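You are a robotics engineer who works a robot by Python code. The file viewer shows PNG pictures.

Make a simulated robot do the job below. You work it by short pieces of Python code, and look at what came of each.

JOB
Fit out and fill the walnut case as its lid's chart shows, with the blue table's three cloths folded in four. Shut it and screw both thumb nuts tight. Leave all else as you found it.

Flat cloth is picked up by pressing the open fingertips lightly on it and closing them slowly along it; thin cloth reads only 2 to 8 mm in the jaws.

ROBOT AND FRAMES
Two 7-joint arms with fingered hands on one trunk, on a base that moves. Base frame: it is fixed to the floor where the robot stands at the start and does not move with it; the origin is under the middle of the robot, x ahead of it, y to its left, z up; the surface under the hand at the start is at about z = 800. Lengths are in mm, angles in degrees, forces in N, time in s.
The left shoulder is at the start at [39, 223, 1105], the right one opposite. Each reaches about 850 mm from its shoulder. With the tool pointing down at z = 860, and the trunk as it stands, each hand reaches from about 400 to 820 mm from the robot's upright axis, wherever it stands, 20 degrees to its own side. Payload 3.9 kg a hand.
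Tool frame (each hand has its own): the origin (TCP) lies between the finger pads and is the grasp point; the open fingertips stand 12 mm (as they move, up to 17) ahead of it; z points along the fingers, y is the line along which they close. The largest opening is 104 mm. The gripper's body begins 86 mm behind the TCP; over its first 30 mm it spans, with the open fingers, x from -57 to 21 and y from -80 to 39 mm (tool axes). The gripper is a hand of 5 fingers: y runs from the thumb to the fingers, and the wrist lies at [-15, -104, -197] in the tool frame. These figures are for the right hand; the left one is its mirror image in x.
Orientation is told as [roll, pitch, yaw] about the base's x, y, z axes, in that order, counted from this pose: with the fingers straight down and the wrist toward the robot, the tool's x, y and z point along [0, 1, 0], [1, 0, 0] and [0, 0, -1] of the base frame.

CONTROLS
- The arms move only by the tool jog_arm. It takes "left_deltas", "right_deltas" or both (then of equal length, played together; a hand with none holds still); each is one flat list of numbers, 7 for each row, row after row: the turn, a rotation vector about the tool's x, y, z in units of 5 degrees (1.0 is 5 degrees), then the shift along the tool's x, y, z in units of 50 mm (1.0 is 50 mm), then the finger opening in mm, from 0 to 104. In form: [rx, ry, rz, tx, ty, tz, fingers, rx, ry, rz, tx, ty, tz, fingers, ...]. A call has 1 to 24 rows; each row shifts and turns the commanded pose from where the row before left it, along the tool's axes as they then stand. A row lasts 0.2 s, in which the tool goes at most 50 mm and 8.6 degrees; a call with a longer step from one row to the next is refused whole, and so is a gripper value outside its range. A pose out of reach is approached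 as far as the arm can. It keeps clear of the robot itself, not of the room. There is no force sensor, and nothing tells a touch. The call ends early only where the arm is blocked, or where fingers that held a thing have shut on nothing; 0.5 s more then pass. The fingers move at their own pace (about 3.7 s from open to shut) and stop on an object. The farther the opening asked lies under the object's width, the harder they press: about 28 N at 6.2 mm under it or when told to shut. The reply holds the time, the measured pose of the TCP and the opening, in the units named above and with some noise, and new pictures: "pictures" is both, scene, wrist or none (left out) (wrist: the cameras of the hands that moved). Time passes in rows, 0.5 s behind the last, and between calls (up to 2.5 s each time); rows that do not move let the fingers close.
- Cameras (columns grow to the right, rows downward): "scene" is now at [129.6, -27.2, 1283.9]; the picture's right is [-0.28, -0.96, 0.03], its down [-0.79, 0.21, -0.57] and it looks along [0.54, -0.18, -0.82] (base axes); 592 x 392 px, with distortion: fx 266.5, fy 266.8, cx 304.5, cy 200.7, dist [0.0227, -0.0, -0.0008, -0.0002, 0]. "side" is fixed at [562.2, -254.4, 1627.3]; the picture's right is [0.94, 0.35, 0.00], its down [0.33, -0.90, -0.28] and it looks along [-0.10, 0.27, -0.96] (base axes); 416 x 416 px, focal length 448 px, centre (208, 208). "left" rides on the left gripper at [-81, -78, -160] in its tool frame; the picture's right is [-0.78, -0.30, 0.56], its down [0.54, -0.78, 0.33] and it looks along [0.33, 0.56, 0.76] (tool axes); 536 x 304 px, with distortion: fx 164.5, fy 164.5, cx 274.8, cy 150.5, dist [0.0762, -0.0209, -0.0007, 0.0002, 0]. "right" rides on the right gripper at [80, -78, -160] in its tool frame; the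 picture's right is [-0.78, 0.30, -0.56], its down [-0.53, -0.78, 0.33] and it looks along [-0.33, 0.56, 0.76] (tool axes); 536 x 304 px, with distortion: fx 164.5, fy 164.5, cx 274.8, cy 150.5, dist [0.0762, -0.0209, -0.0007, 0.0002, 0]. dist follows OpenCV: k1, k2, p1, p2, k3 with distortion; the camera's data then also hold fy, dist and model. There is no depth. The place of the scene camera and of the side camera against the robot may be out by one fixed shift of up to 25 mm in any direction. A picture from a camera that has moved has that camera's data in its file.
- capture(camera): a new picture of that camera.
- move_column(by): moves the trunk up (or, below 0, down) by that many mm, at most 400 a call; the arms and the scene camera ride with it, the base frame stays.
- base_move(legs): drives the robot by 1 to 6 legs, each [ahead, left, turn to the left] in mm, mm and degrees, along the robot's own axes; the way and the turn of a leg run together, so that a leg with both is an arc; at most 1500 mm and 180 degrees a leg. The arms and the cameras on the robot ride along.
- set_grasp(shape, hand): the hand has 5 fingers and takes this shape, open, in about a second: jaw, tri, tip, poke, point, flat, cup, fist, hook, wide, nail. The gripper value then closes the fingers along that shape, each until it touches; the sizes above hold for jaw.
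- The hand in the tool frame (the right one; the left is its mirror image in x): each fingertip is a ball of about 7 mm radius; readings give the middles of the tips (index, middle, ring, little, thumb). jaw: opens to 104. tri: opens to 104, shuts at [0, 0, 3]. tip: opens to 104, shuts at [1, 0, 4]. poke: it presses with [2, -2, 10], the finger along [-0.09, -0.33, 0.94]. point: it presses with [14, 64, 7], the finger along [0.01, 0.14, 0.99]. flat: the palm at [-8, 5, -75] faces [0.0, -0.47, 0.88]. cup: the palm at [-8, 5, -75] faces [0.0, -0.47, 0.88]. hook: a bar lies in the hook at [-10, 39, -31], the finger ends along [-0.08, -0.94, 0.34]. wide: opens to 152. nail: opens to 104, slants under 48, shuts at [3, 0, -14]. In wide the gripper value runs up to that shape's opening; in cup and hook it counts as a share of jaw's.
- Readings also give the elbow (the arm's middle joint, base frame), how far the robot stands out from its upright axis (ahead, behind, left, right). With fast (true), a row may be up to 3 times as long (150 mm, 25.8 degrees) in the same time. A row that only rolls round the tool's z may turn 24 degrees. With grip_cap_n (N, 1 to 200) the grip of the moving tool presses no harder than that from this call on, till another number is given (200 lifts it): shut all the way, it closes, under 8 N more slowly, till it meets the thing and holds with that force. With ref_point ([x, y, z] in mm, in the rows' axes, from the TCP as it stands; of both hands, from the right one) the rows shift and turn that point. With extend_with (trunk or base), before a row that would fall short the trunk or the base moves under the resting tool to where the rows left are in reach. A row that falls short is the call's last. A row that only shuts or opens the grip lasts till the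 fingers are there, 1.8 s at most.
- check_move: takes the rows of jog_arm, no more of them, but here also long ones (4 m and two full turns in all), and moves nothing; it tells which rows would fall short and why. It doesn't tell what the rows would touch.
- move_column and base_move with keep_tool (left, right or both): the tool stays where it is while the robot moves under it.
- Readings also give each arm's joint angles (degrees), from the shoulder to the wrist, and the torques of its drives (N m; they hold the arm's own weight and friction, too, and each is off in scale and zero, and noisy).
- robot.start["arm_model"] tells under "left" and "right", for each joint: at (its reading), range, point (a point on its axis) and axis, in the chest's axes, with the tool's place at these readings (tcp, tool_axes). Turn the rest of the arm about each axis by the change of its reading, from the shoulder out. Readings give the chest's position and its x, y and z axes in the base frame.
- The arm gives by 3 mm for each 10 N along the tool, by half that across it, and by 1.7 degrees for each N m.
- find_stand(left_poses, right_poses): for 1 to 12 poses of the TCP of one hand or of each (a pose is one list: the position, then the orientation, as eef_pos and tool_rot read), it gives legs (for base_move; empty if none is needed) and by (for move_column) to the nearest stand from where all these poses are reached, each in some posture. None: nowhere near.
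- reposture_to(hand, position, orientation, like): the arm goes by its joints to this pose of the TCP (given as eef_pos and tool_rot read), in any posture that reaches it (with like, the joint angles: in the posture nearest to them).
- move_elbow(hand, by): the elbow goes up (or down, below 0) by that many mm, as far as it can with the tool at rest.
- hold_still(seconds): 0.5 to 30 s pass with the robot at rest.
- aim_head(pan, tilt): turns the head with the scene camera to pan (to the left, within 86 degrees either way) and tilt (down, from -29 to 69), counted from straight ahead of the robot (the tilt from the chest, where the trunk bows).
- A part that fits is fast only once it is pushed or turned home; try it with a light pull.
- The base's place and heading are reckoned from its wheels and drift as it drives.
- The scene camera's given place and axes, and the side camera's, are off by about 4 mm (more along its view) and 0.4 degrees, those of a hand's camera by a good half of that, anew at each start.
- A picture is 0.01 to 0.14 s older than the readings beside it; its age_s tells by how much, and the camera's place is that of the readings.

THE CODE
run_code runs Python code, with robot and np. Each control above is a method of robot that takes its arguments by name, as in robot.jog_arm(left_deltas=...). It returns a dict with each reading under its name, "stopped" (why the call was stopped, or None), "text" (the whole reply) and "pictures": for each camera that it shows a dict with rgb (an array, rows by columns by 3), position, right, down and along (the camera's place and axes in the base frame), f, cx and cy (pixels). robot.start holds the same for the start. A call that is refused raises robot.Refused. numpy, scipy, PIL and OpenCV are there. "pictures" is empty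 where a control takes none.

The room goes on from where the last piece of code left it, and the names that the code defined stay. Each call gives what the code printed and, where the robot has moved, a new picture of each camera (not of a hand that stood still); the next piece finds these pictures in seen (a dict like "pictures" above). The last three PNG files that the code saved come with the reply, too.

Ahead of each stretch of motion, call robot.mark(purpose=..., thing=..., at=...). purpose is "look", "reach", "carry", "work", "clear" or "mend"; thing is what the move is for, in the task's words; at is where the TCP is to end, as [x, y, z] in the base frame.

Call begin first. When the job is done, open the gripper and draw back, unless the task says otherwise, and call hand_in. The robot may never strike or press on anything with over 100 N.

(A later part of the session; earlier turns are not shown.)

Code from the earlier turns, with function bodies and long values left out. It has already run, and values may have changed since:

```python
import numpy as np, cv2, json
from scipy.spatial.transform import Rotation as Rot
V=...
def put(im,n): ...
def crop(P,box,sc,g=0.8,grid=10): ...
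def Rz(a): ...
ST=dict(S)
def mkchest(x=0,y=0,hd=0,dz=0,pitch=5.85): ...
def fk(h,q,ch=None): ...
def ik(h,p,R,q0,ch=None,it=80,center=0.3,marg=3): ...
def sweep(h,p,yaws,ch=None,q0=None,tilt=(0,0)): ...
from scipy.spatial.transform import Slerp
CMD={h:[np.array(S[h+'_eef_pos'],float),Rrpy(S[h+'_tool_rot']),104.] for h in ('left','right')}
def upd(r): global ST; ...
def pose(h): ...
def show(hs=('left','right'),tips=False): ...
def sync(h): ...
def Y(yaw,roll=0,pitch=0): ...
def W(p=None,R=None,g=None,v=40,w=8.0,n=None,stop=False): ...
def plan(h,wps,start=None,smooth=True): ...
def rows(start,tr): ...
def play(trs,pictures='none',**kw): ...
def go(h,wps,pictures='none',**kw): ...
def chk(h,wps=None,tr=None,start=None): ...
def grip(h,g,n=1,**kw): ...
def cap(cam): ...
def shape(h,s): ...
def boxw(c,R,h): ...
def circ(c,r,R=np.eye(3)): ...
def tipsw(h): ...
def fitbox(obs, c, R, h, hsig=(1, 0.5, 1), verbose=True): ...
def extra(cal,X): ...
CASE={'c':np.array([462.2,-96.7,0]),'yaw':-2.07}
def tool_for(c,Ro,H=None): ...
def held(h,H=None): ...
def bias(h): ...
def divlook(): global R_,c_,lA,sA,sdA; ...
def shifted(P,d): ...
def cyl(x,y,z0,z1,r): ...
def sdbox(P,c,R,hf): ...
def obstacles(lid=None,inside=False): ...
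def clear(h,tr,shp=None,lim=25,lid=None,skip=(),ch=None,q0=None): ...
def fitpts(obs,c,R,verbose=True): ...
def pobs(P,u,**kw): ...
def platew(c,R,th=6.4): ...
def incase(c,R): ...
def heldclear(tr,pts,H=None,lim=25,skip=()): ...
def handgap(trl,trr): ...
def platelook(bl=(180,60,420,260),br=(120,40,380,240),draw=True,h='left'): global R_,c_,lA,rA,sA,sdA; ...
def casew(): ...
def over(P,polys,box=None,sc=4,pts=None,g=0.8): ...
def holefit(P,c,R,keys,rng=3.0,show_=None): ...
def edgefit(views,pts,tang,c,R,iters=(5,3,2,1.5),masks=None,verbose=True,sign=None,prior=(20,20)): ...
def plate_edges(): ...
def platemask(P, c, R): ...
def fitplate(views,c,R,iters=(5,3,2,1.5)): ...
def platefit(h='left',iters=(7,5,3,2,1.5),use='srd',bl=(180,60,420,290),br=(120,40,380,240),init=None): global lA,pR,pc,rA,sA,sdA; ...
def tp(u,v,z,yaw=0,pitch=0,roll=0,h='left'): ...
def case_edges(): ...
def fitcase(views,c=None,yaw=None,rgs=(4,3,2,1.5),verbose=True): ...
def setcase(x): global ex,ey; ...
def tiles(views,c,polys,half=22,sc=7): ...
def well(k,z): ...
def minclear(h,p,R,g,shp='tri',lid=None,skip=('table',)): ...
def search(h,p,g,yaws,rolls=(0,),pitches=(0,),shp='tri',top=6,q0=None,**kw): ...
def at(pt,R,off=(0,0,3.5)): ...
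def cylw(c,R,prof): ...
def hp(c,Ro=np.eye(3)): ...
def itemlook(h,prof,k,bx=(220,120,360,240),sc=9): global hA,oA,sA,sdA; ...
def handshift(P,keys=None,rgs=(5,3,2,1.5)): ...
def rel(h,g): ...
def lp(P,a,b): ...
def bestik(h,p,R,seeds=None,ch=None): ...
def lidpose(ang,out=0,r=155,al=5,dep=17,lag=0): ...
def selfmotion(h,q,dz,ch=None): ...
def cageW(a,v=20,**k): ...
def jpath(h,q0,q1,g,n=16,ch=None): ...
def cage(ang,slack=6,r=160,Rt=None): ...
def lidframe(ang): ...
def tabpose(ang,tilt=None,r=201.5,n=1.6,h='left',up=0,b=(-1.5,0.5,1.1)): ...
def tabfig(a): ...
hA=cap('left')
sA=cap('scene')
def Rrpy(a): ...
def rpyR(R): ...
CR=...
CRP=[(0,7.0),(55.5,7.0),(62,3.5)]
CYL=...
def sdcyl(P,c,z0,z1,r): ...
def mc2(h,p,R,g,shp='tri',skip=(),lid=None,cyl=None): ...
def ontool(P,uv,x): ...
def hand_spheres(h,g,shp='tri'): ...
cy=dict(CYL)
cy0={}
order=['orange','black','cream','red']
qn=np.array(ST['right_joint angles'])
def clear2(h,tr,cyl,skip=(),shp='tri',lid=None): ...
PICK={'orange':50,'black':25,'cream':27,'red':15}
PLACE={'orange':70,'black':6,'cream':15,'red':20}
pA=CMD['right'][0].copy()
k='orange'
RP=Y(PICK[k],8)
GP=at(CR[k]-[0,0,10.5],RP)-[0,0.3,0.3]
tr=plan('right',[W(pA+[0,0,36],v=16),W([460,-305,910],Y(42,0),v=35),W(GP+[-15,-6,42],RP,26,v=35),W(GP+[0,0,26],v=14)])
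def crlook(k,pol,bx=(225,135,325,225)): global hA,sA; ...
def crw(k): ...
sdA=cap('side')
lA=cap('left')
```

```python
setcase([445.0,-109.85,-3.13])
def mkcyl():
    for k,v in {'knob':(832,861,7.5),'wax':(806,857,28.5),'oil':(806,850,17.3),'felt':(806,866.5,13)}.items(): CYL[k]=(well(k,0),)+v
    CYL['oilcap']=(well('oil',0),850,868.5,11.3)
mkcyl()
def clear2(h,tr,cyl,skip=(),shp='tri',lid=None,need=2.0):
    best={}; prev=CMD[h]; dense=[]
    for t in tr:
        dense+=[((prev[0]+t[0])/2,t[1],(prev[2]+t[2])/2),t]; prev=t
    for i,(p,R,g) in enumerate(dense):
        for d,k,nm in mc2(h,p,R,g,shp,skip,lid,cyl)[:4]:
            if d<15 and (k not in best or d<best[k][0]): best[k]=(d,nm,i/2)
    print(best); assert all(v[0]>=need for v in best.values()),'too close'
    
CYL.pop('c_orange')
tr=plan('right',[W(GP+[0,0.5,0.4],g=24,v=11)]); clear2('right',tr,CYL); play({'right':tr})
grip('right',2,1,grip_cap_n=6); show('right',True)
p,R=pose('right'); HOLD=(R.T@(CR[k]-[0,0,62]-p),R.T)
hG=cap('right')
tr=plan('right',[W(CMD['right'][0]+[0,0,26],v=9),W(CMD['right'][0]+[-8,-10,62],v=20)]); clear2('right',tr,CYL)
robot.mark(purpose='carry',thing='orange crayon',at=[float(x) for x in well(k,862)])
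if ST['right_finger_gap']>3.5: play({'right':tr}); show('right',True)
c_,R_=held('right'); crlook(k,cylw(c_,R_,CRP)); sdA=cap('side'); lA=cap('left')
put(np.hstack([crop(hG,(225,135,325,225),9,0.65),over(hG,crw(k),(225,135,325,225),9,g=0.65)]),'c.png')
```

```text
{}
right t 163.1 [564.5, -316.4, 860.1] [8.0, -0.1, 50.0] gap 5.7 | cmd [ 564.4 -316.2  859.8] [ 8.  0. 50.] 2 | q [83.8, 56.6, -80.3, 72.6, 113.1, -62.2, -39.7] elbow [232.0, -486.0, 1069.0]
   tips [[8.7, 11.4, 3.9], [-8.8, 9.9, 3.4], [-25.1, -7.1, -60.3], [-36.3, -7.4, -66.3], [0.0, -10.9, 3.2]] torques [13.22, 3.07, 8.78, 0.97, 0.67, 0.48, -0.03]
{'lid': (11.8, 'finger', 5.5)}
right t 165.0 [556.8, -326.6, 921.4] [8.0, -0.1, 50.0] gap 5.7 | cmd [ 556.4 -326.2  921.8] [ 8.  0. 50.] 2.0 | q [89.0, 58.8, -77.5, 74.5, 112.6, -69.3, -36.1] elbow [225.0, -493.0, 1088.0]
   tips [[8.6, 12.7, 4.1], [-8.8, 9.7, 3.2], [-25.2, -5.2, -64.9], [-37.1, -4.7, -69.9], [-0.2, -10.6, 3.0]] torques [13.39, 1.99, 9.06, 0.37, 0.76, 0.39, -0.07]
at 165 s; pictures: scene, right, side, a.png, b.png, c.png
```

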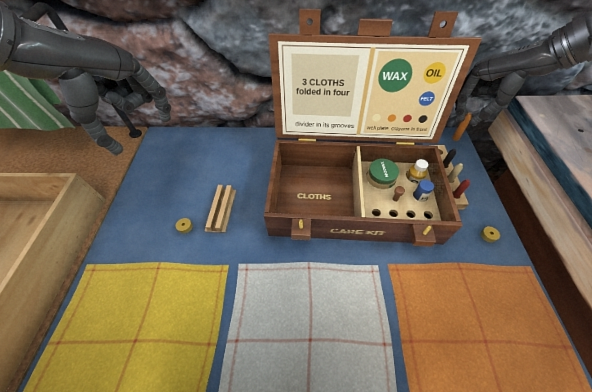

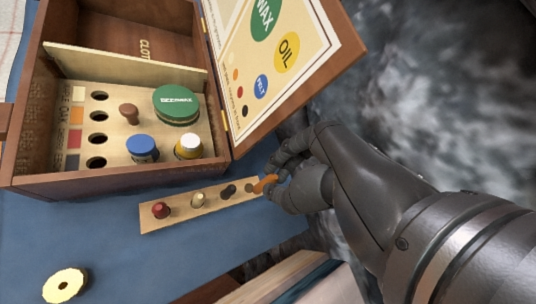

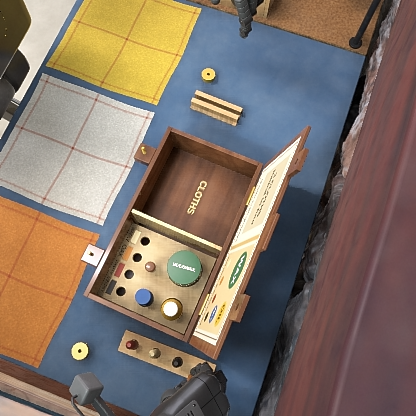

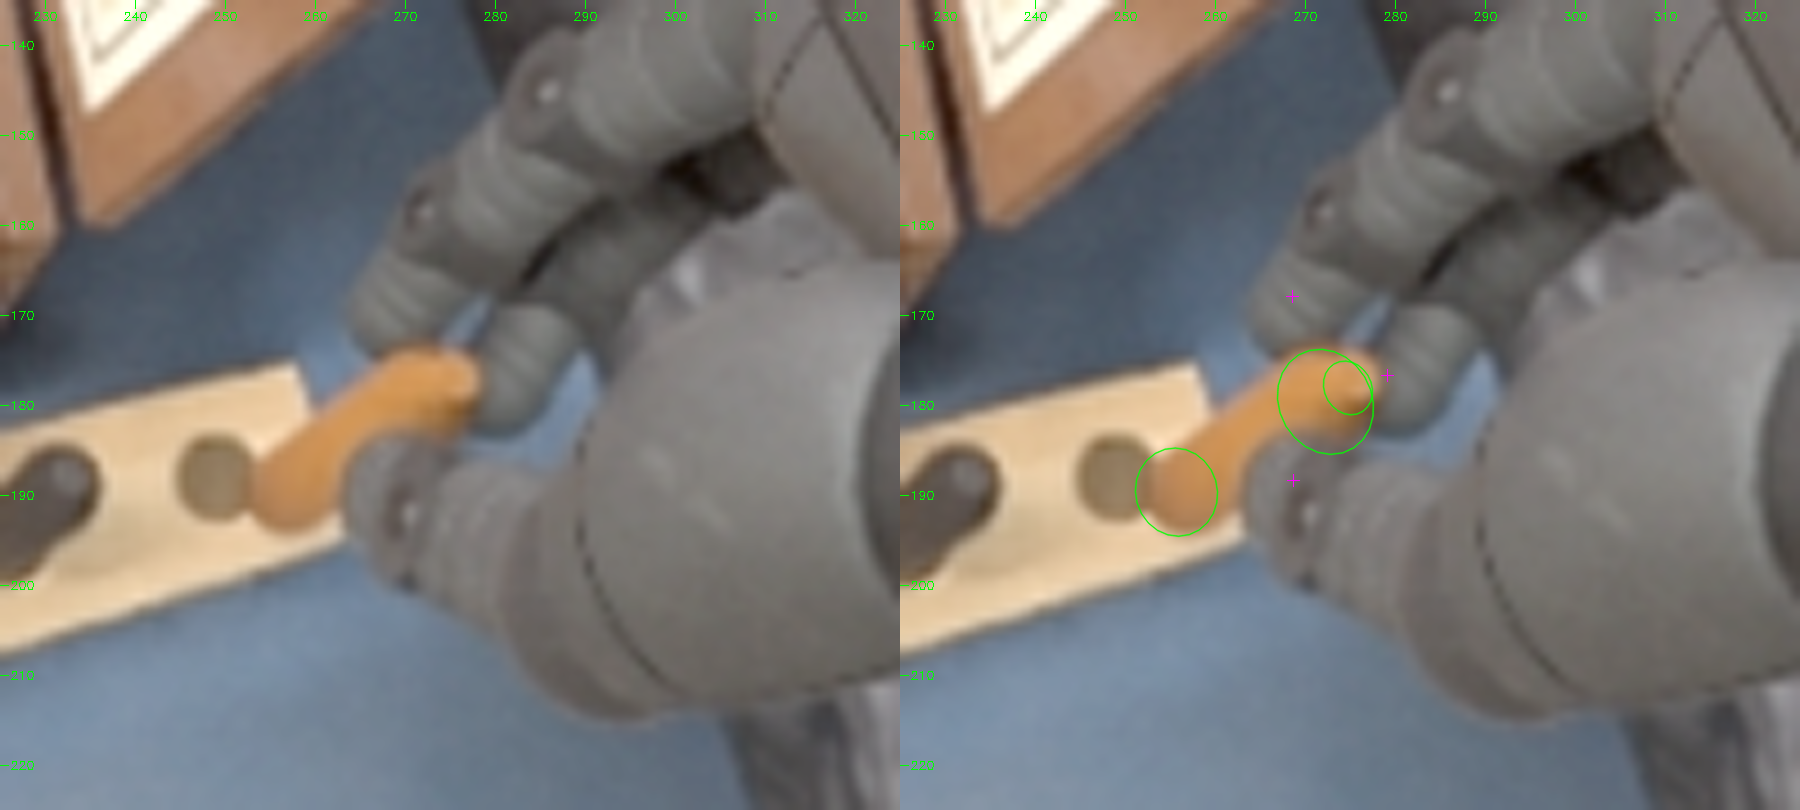

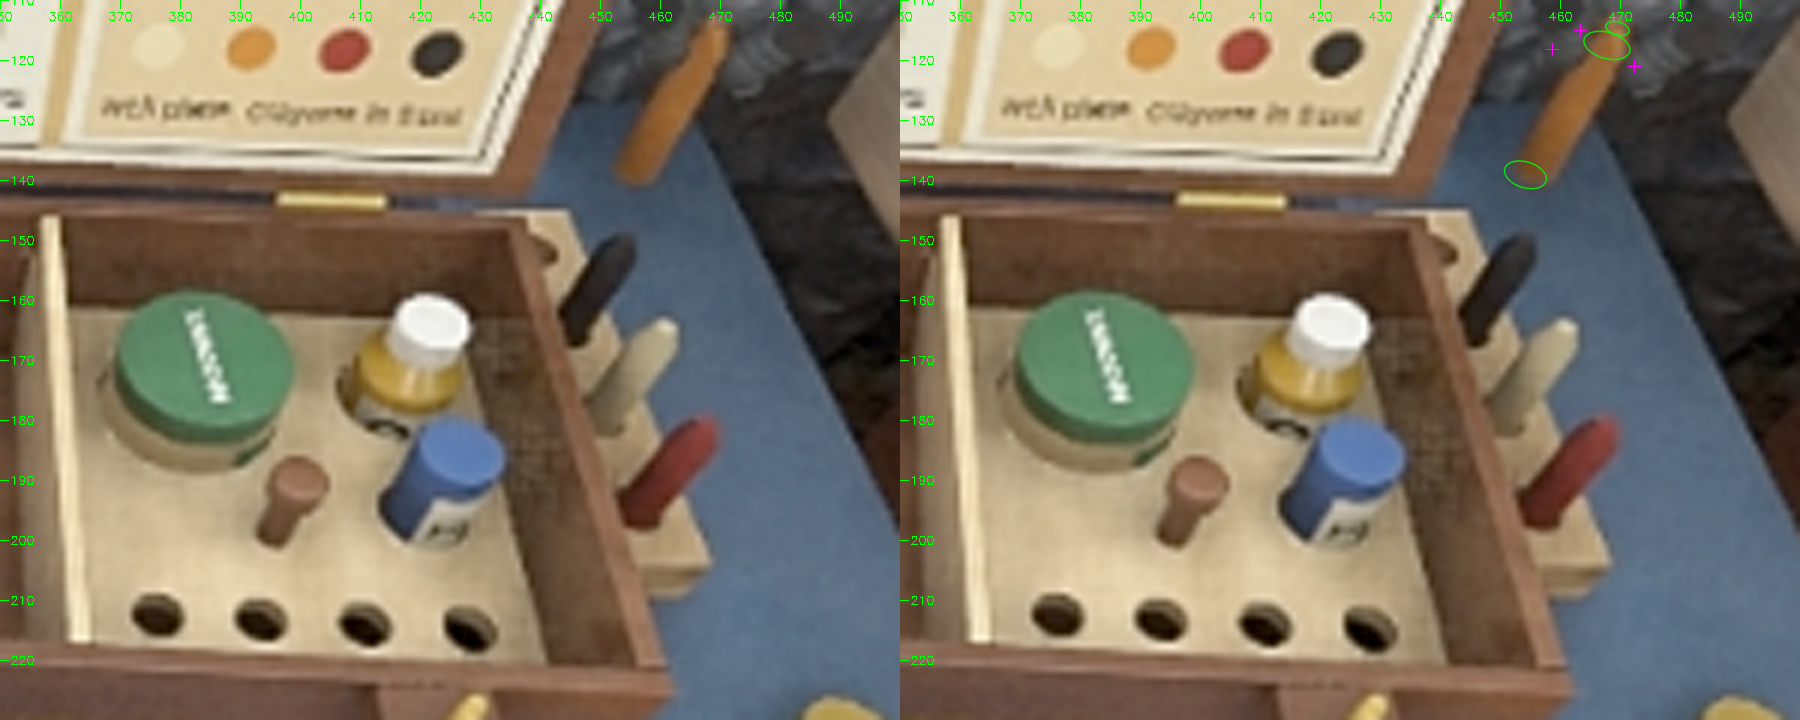

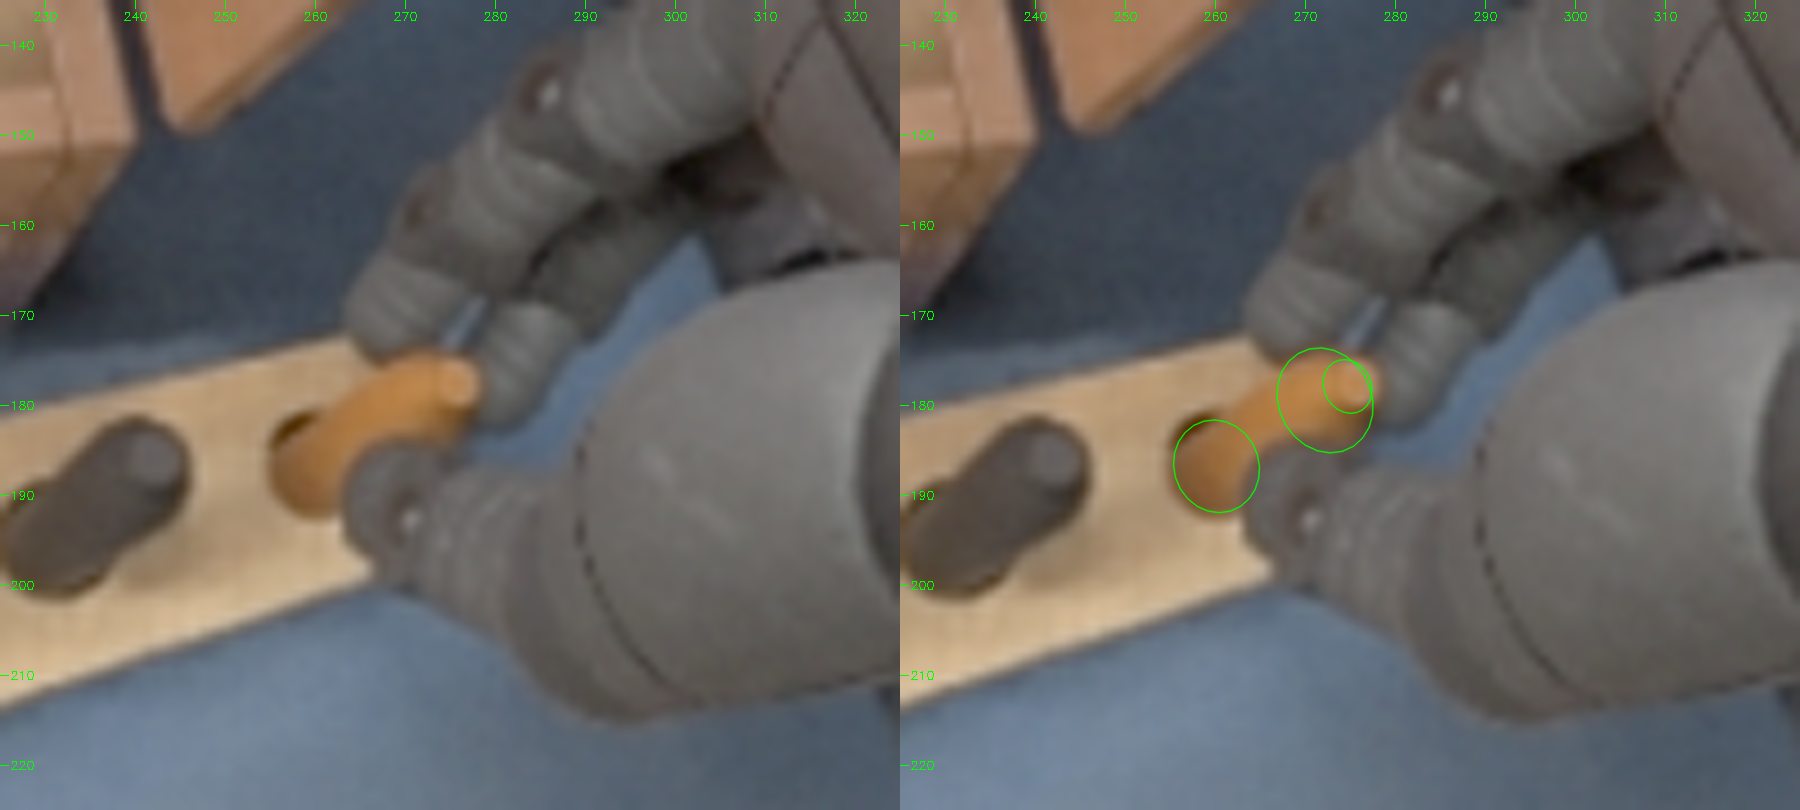

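```python
CRP=[(0,7.0),(54,7.0),(60.5,3.5)]
HOLD=(HOLD[0]+HOLD[1]@np.array([0,0,1.5]),HOLD[1])
db=np.array([-0.3,0.4,0.7])
def heldc(tr,cyl,need=3,n_skip=0):
    pts=np.array([[0,0,z] for z in (0,15,30)],float); best={}
    for i,(p,R,g) in enumerate(tr):
        if i<n_skip: continue
        P=p+R@HOLD[0]+pts@(R@HOLD[1]).T
        ds={kk:sdbox(P,*v).min()-7 for kk,v in obstacles().items() if kk!='table'}; ds.update({kk:sdcyl(P,*v).min()-7 for kk,v in cyl.items()})
        for kk,d in ds.items():
            if d<15 and (kk not in best or d<best[kk][0]): best[kk]=(round(float(d),1),i)
    print('held',best); assert all(v[0]>=need for v in best.values()),'held too close'
def carry_wps(k,x0):
    Ro=Rz(PLACE[k]-PICK[k]); wv=well(k,838.5)+[1,0.3,0]
    pd,Rd=hp(wv,Ro); Rs=Slerp([0,1],Rot.from_matrix([CMD['right'][1],Rd]))
    w=[]
    if x0>470: w.append(W(np.array([max(x0-55,455),-322,948]),Rs(0.2).as_matrix(),v=30))
    w+=[W(pd+[22,-45,56],Rs(0.8).as_matrix(),v=36),W(pd+[0,0,40],Rd,v=24),W(pd,v=15)]
    return w
tr=plan('right',carry_wps(k,564)); print(len(tr)); clear('right',tr); clear2('right',tr,CYL); heldc(tr,CYL); handgap([CMD['left']],tr)
play({'right':tr}); show('right'); print(bias('right')[0])
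def wlook(k):
    global hA,sA,lA
    hA=cap('right'); sA=cap('scene'); lA=cap('left'); c_,R_=held('right'); print('model bottom - well',c_-well(k,832.2))
    sh=handshift(hA,['cream','orange','red','black']); bx=(232,160,292,210)
    ph=[circ(well(k,832.2)+sh,8.5)]; pol=cylw(c_,R_,CRP)
    put(np.hstack([crop(hA,bx,14,0.65),over(hA,pol+ph,bx,14,g=0.65)]),'a.png')
    put(tiles([sA,lA],c_+[0,0,12],pol+[circ(well(k,832.2),8.5)],20,14),'b.png')
wlook(k)
```

```text
12
ik err 0.0 margin 28 end q [ 85.  65. -81. 116. 106. -59. -22.] {'lid': (6.3, 'finger', 0)}
{'lid': (3.6, 'finger', 1.0)}
held {'c_black': (12.5, 0)}
hands (320, 'finger', 'finger', 8)
right t 167.7 [396.3, -178.1, 892.1] [8.1, -0.3, 70.0] gap 5.5 | cmd [ 395.6 -178.5  891.7] [ 8.  -0.1 70. ] 2.0 | q [85.3, 65.3, -81.4, 116.2, 106.7, -58.7, -22.5] elbow [192.0, -512.0, 1082.0]
[0.7 0.4 0.4]
model bottom - well [2.  0.5 6. ]
shift [2.2 0.5] 59 px 0.23
at 168 s; pictures: scene, right, side, a.png, b.png
```

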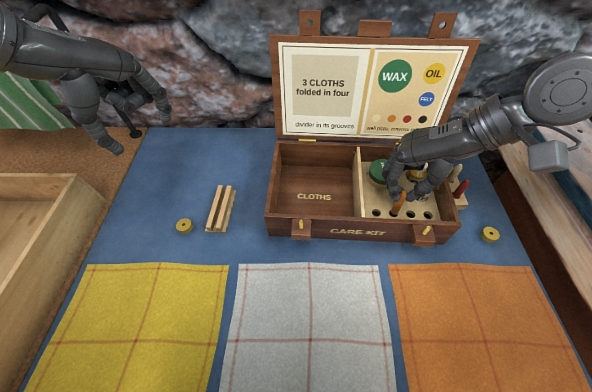

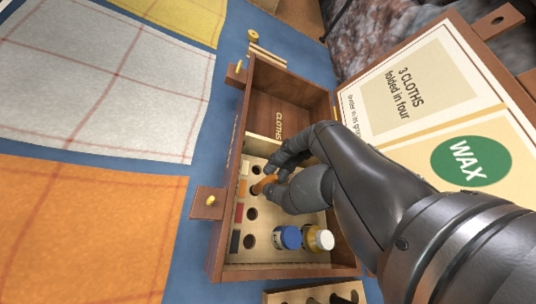

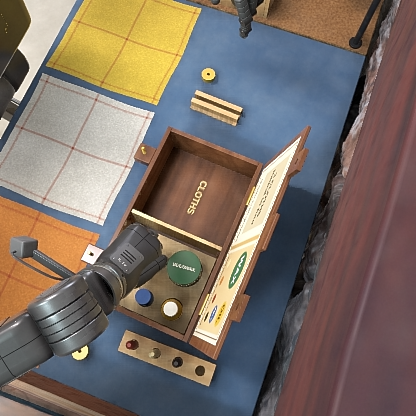

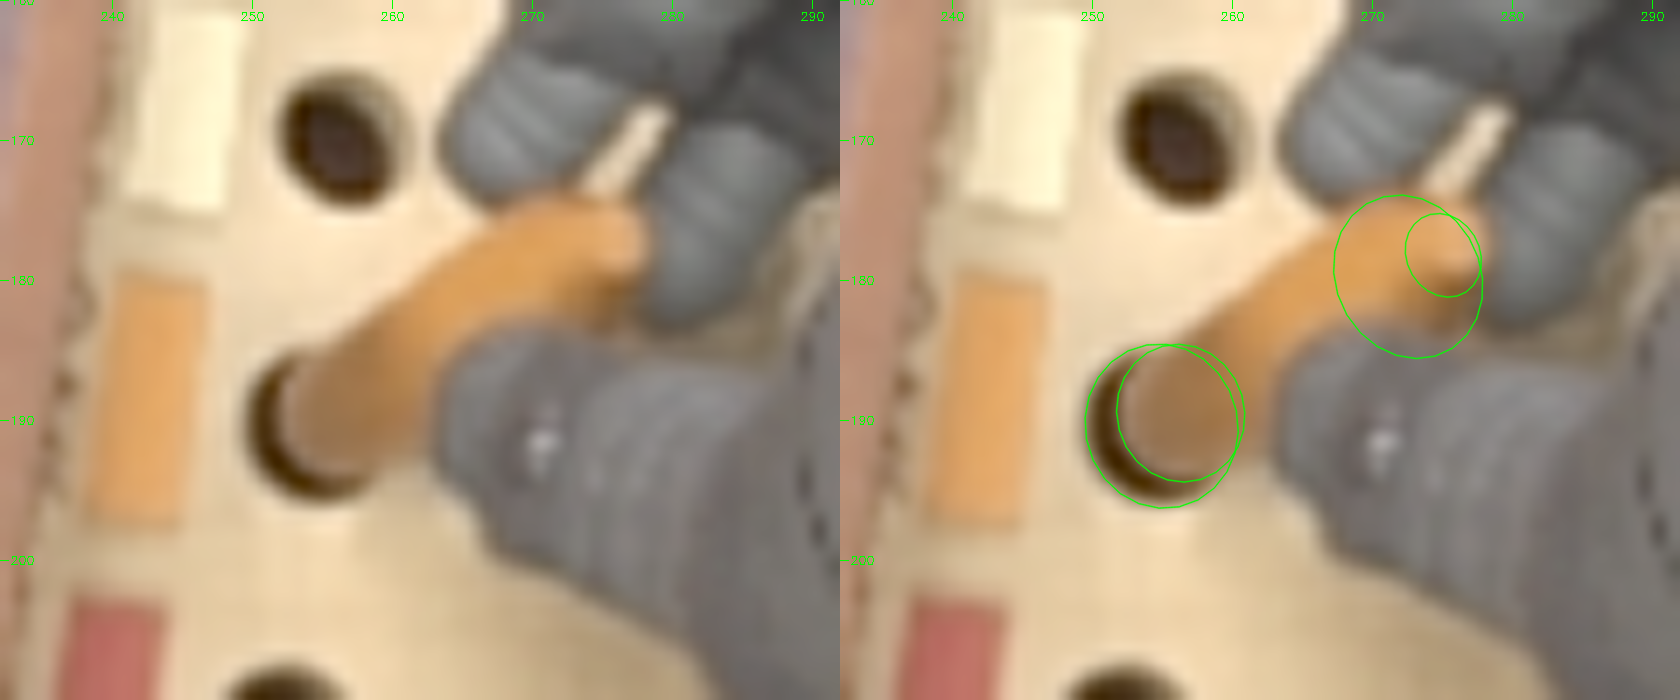

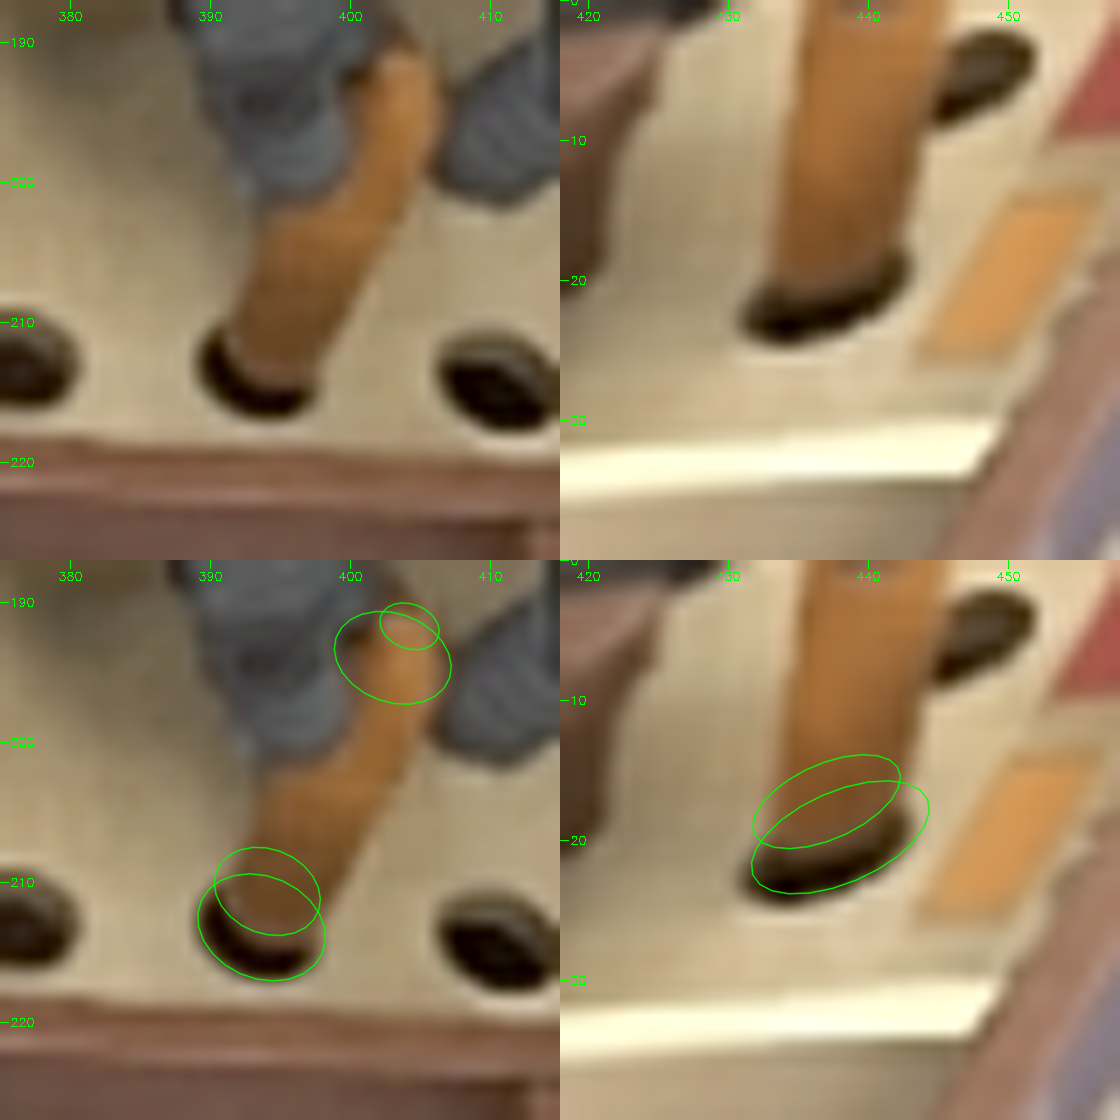

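```python
def insert(k,dd=(0,0),zb=808.0):
    pA=CMD['right'][0].copy(); d=np.array([*dd,0.]); dz=zb-held('right')[0][2]
    go('right',[W(pA+d+[0,0,-3],v=5),W(pA+d+[0,0,-14],v=7),W(pA+d+[0,0,dz],v=9)]); show('right'); b=bias('right')[0]; print('bias',b)
    assert b[2]<2.0
def fetch(k,kprev):
    global HOLD
    pA=CMD['right'][0].copy(); RP=Y(PICK[k],8); GP=at(CR[k]-[0,0,10.5],RP)+[-0.2,-0.2,-0.2]
    Rs=Slerp([0,1],Rot.from_matrix([CMD['right'][1],RP]))
    robot.mark(purpose='clear',thing=kprev+' crayon',at=[float(x) for x in pA+[0,0,35]])
    play({'right':rel('right',18)}); show('right')
    mid=np.array([min(GP[0]-25,445),-310,908])
    tr=plan('right',[W(pA+[0,0,36],v=16),W(mid,Rs(0.7).as_matrix(),22,v=36),W(GP+[-3,-2,32],RP,24,v=30),W(GP,v=12)])
    cy={kk:v for kk,v in CYL.items() if kk!='c_'+k}
    clear2('right',tr,cy); CYL.pop('c_'+k); CYL['w_'+kprev]=(well(kprev,0),806,865,7)
    play({'right':tr[:3]})
    robot.mark(purpose='reach',thing=k+' crayon',at=[float(x) for x in GP])
    play({'right':tr[3:]}); show('right')
    grip('right',2,1,grip_cap_n=6); show('right',True)
    assert 3.5<ST['right_finger_gap']<10
    p,R=pose('right'); HOLD=(R.T@(CR[k]-[0,0,60.5]-p),R.T); V['g_'+k]=cap('right')
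def bring(k):
    p0=CMD['right'][0].copy()
    tr=plan('right',[W(p0+[0,0,24],v=10),W(p0+[-4,-4,72],v=25)]+carry_wps(k,p0[0]))
    print(len(tr)); clear('right',tr); clear2('right',tr,CYL); heldc(tr,CYL,n_skip=4); print(chk('right',tr=tr)[:200])
    robot.mark(purpose='carry',thing=k+' crayon',at=[float(x) for x in tr[-1][0]-[0,0,30]])
    play({'right':tr}); show('right'); print(bias('right')[0]); wlook(k)
insert('orange'); fetch('black','orange'); bring('black')
```

```text
right t 169.2 [396.1, -178.4, 861.6] [8.0, -0.3, 69.9] gap 4.6 | cmd [ 395.6 -178.5  861.5] [ 8.  -0.1 70. ] 2.0 | q [81.5, 65.0, -82.7, 115.5, 104.2, -55.5, -24.3] elbow [191.0, -512.0, 1071.0]
bias [0.5 0.1 0.1]
right t 170.7 [395.9, -178.3, 861.7] [8.0, -0.3, 69.9] gap 19.9 | cmd [ 395.6 -178.5  861.5] [ 8.  -0.1 70. ] 18 | q [81.6, 65.0, -82.7, 115.6, 104.2, -55.5, -24.3] elbow [191.0, -512.0, 1071.0]
{'knob': (13.0, 'finger', 0.0), 'lid': (6.3, 'finger', 8.5), 'c_cream': (7.6, 'thumb', 12.5)}
right t 174.3 [524.6, -317.1, 859.3] [8.3, 0.0, 25.0] gap 24.9 | cmd [ 524.  -316.7  859.5] [ 8.  0. 25.] 24.0 | q [83.0, 69.2, -83.0, 96.9, 91.5, -48.3, 2.7] elbow [171.0, -522.0, 1079.0]
right t 176.0 [524.3, -317.1, 859.5] [8.3, 0.0, 25.0] gap 5.3 | cmd [ 524.  -316.7  859.5] [ 8.  0. 25.] 2 | q [83.0, 69.2, -83.0, 96.9, 91.5, -48.3, 2.7] elbow [171.0, -522.0, 1079.0]
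   tips [[8.8, 11.1, 4.8], [-8.7, 6.1, 4.1], [-25.3, -6.5, -60.6], [-36.2, -7.5, -66.0], [0.5, -11.8, 2.6]] torques [10.47, 3.47, 9.24, 0.62, 0.27, 0.72, -0.07]
15
ik err 0.0 margin 6 end q [ 86.  80. -85. 138.  58. -61.  62.] {'lid': (8.5, 'finger', 2), 'back': (16.5, 'finger', 0), 'rwall': (12.0, 'finger', 14)}
{'lid': (8.5, 'finger', 2.5), 'c_cream': (14.5, 'thumb', 0.0), 'rwall': (12.0, 'finger', 14.5)}
held {'rwall': (7.2, 9)}
every row is in reach
right fingertips at the last pose, as now bent (base frame): [[402.0, -233.0, 888.0], [399.0, -251.0, 886.0], [388.0, -278.0, 948.0], [388.0, -289.0, 951.0], [380.0, -244.0, 888.
right t 179.4 [391.5, -243.3, 891.9] [8.4, -0.1, 6.1] gap 5.1 | cmd [ 391.5 -243.7  891.1] [8.3 0.  6. ] 2.0 | q [86.3, 80.2, -85.0, 138.0, 58.4, -60.7, 62.1] elbow [113.0, -543.0, 1096.0]
[0.  0.4 0.8]
model bottom - well [1.4 0.4 6.4]
shift [ 0.6 -0.3] 58 px 0.25
at 179 s; pictures: scene, right, side, a.png, b.png
```

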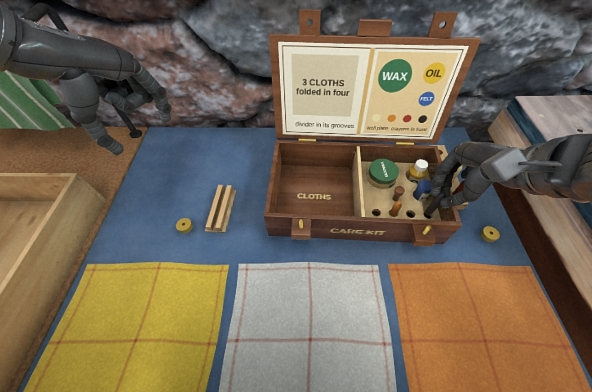

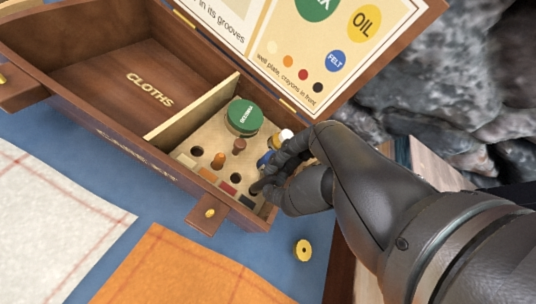

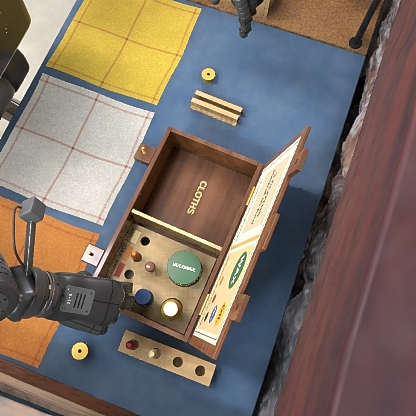

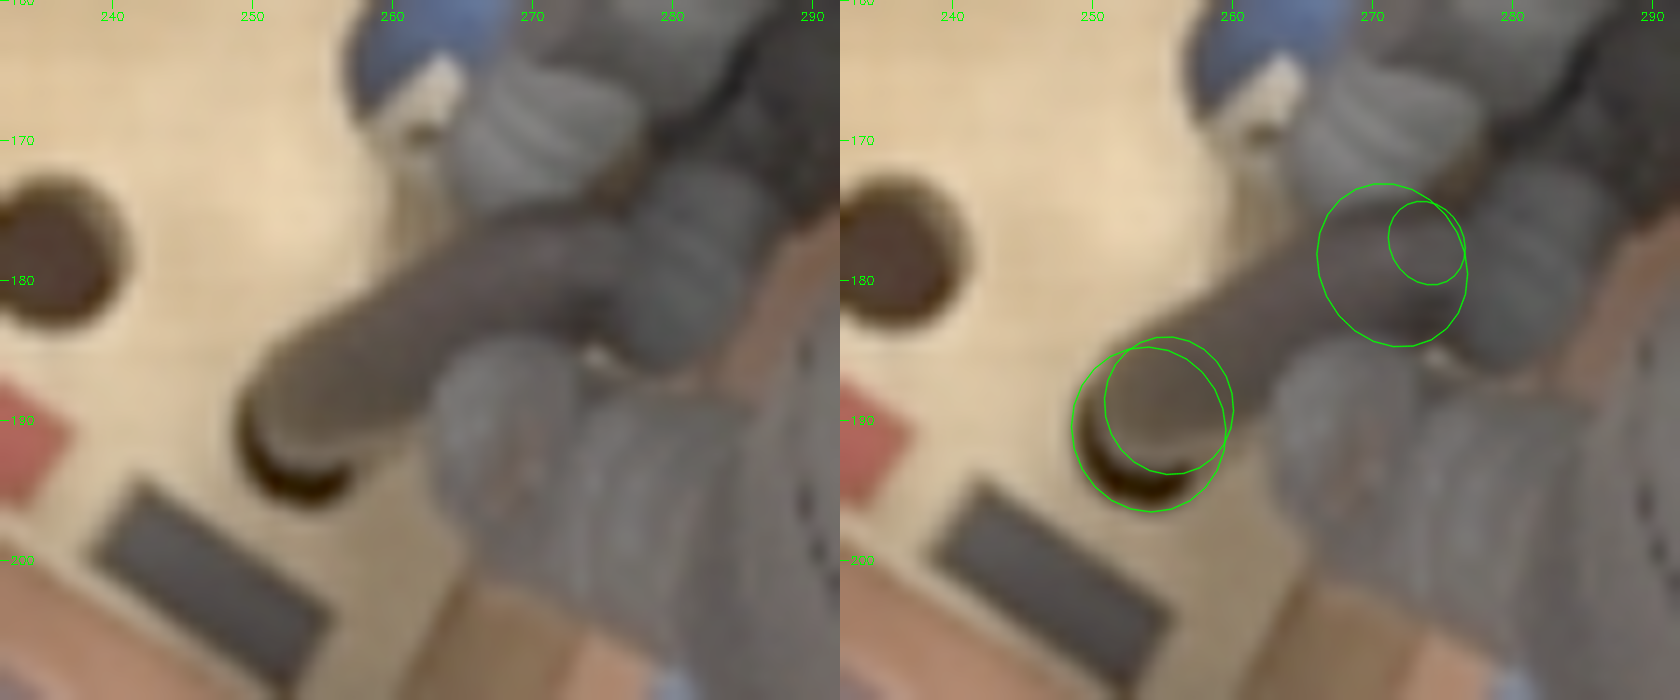

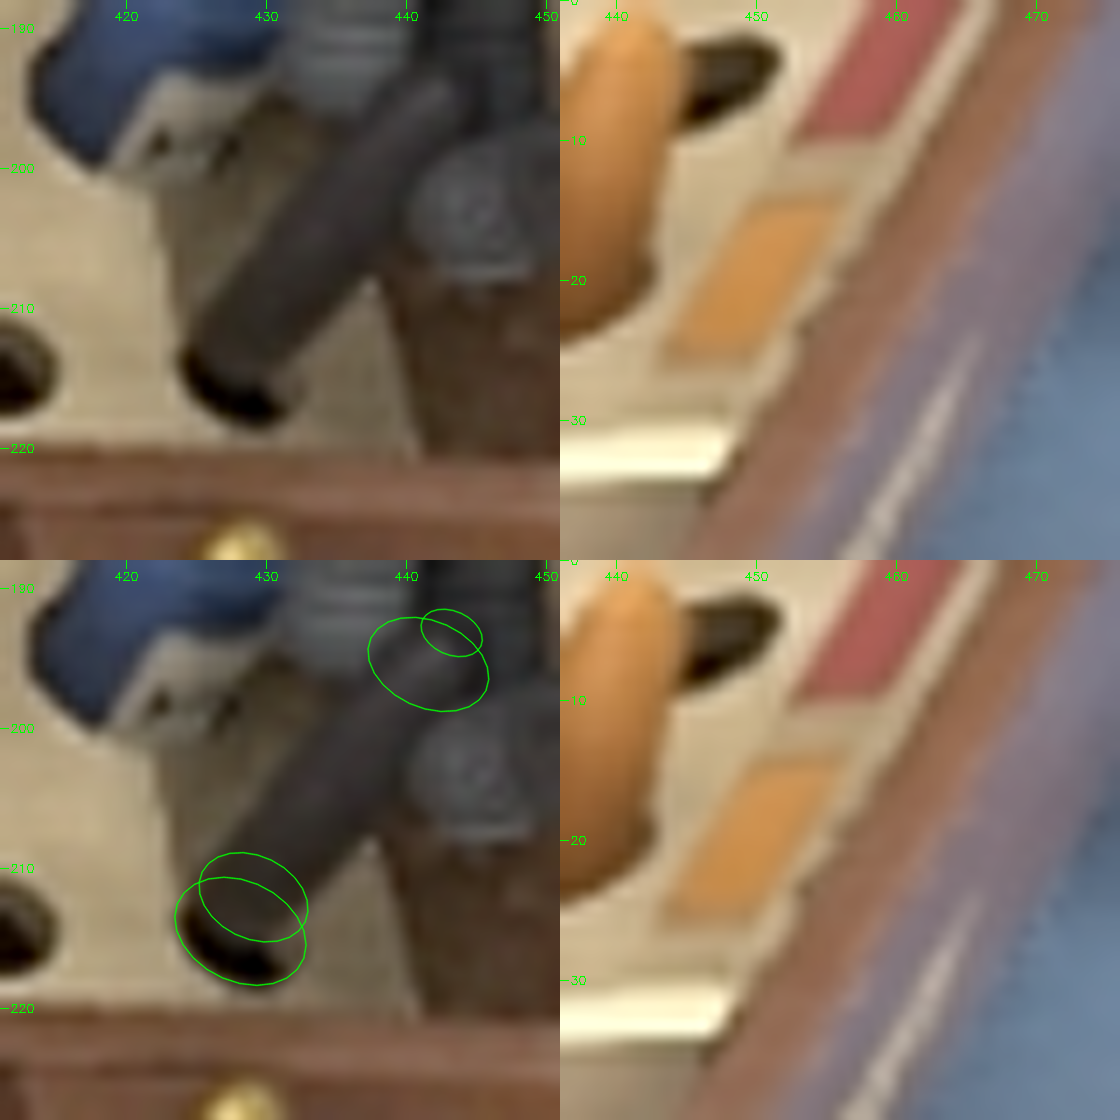

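```python
print(mc2('right',CMD['right'][0]+[-0.8,-1.5,-27.5],CMD['right'][1],19)[:4])
insert('black',(-0.8,-1.7),zb=810.5); fetch('cream','black'); bring('cream')
```

```text
[(2.7, 'felt', 'finger'), (6.0, 'rwall', 'finger'), (6.8, 'front', 'thumb'), (26.1, 'studR', 'thumb')]
right t 181.0 [391.0, -245.4, 863.3] [8.4, -0.1, 6.1] gap 5.1 | cmd [ 390.7 -245.4  863. ] [8.3 0.  6. ] 2.0 | q [82.1, 80.2, -87.2, 137.2, 52.2, -57.2, 63.9] elbow [112.0, -542.0, 1089.0]
bias [ 0.3 -0.   0.3]
right t 182.5 [390.9, -245.6, 863.6] [8.4, -0.2, 6.1] gap 17.4 | cmd [ 390.7 -245.4  863. ] [8.3 0.  6. ] 18 | q [82.1, 80.2, -87.2, 137.2, 52.2, -57.2, 63.9] elbow [112.0, -542.0, 1089.0]
{'felt': (4.2, 'finger', 0.0), 'rwall': (5.9, 'finger', 0.0), 'front': (8.0, 'thumb', 0.0), 'c_red': (8.4, 'thumb', 10.5), 'back': (12.7, 'finger', 10.5), 'lid': (14.8, 'finger', 10.5)}
right t 186.0 [484.5, -316.8, 859.8] [8.1, 0.0, 26.8] gap 22.0 | cmd [ 484.  -316.7  859.5] [ 8. -0. 27.] 24.0 | q [85.2, 75.3, -87.0, 105.2, 91.7, -46.4, 3.2] elbow [140.0, -535.0, 1088.0]
right t 187.7 [484.4, -316.7, 859.8] [8.1, 0.0, 26.8] gap 4.7 | cmd [ 484.  -316.7  859.5] [ 8. -0. 27.] 2 | q [85.2, 75.3, -87.0, 105.2, 91.7, -46.4, 3.2] elbow [140.0, -535.0, 1088.0]
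   tips [[10.6, 7.5, 4.8], [-8.9, 7.6, 4.2], [-25.9, -7.0, -59.8], [-36.5, -7.8, -67.5], [-0.6, -13.9, 3.3]] torques [9.29, 3.31, 9.2, 0.67, 0.24, 0.72, -0.05]
16
ik err 0.0 margin 7 end q [ 89.  62. -88. 137.  55. -66.  70.] {'lid': (20.7, 'finger', 0), 'back': (21.2, 'finger', 0), 'rwall': (14.6, 'finger', 0), 'div': (20.1, 'finger', 15)}
{'rwall': (14.2, 'finger', 0.0), 'c_red': (14.8, 'thumb', 0.0)}
held {'rwall': (13.9, 7)}
every row is in reach
right fingertips at the last pose, as now bent (base frame): [[402.0, -134.0, 888.0], [406.0, -153.0, 886.0], [399.0, -180.0, 948.0], [401.0, -192.0, 953.0], [384.0, -151.0, 888.
right t 191.5 [397.8, -146.3, 891.9] [8.3, 0.1, 14.9] gap 5.6 | cmd [ 397.1 -146.7  891.4] [ 8.1  0.  14.8] 2.0 | q [88.1, 61.8, -86.1, 137.0, 55.2, -67.0, 69.0] elbow [210.0, -502.0, 1084.0]
[0.7 0.4 0.5]
model bottom - well [1.9 0.5 6.1]
shift [ 0.5 -1. ] 53 px 0.25
at 191 s; pictures: scene, right, side, a.png, b.png
```

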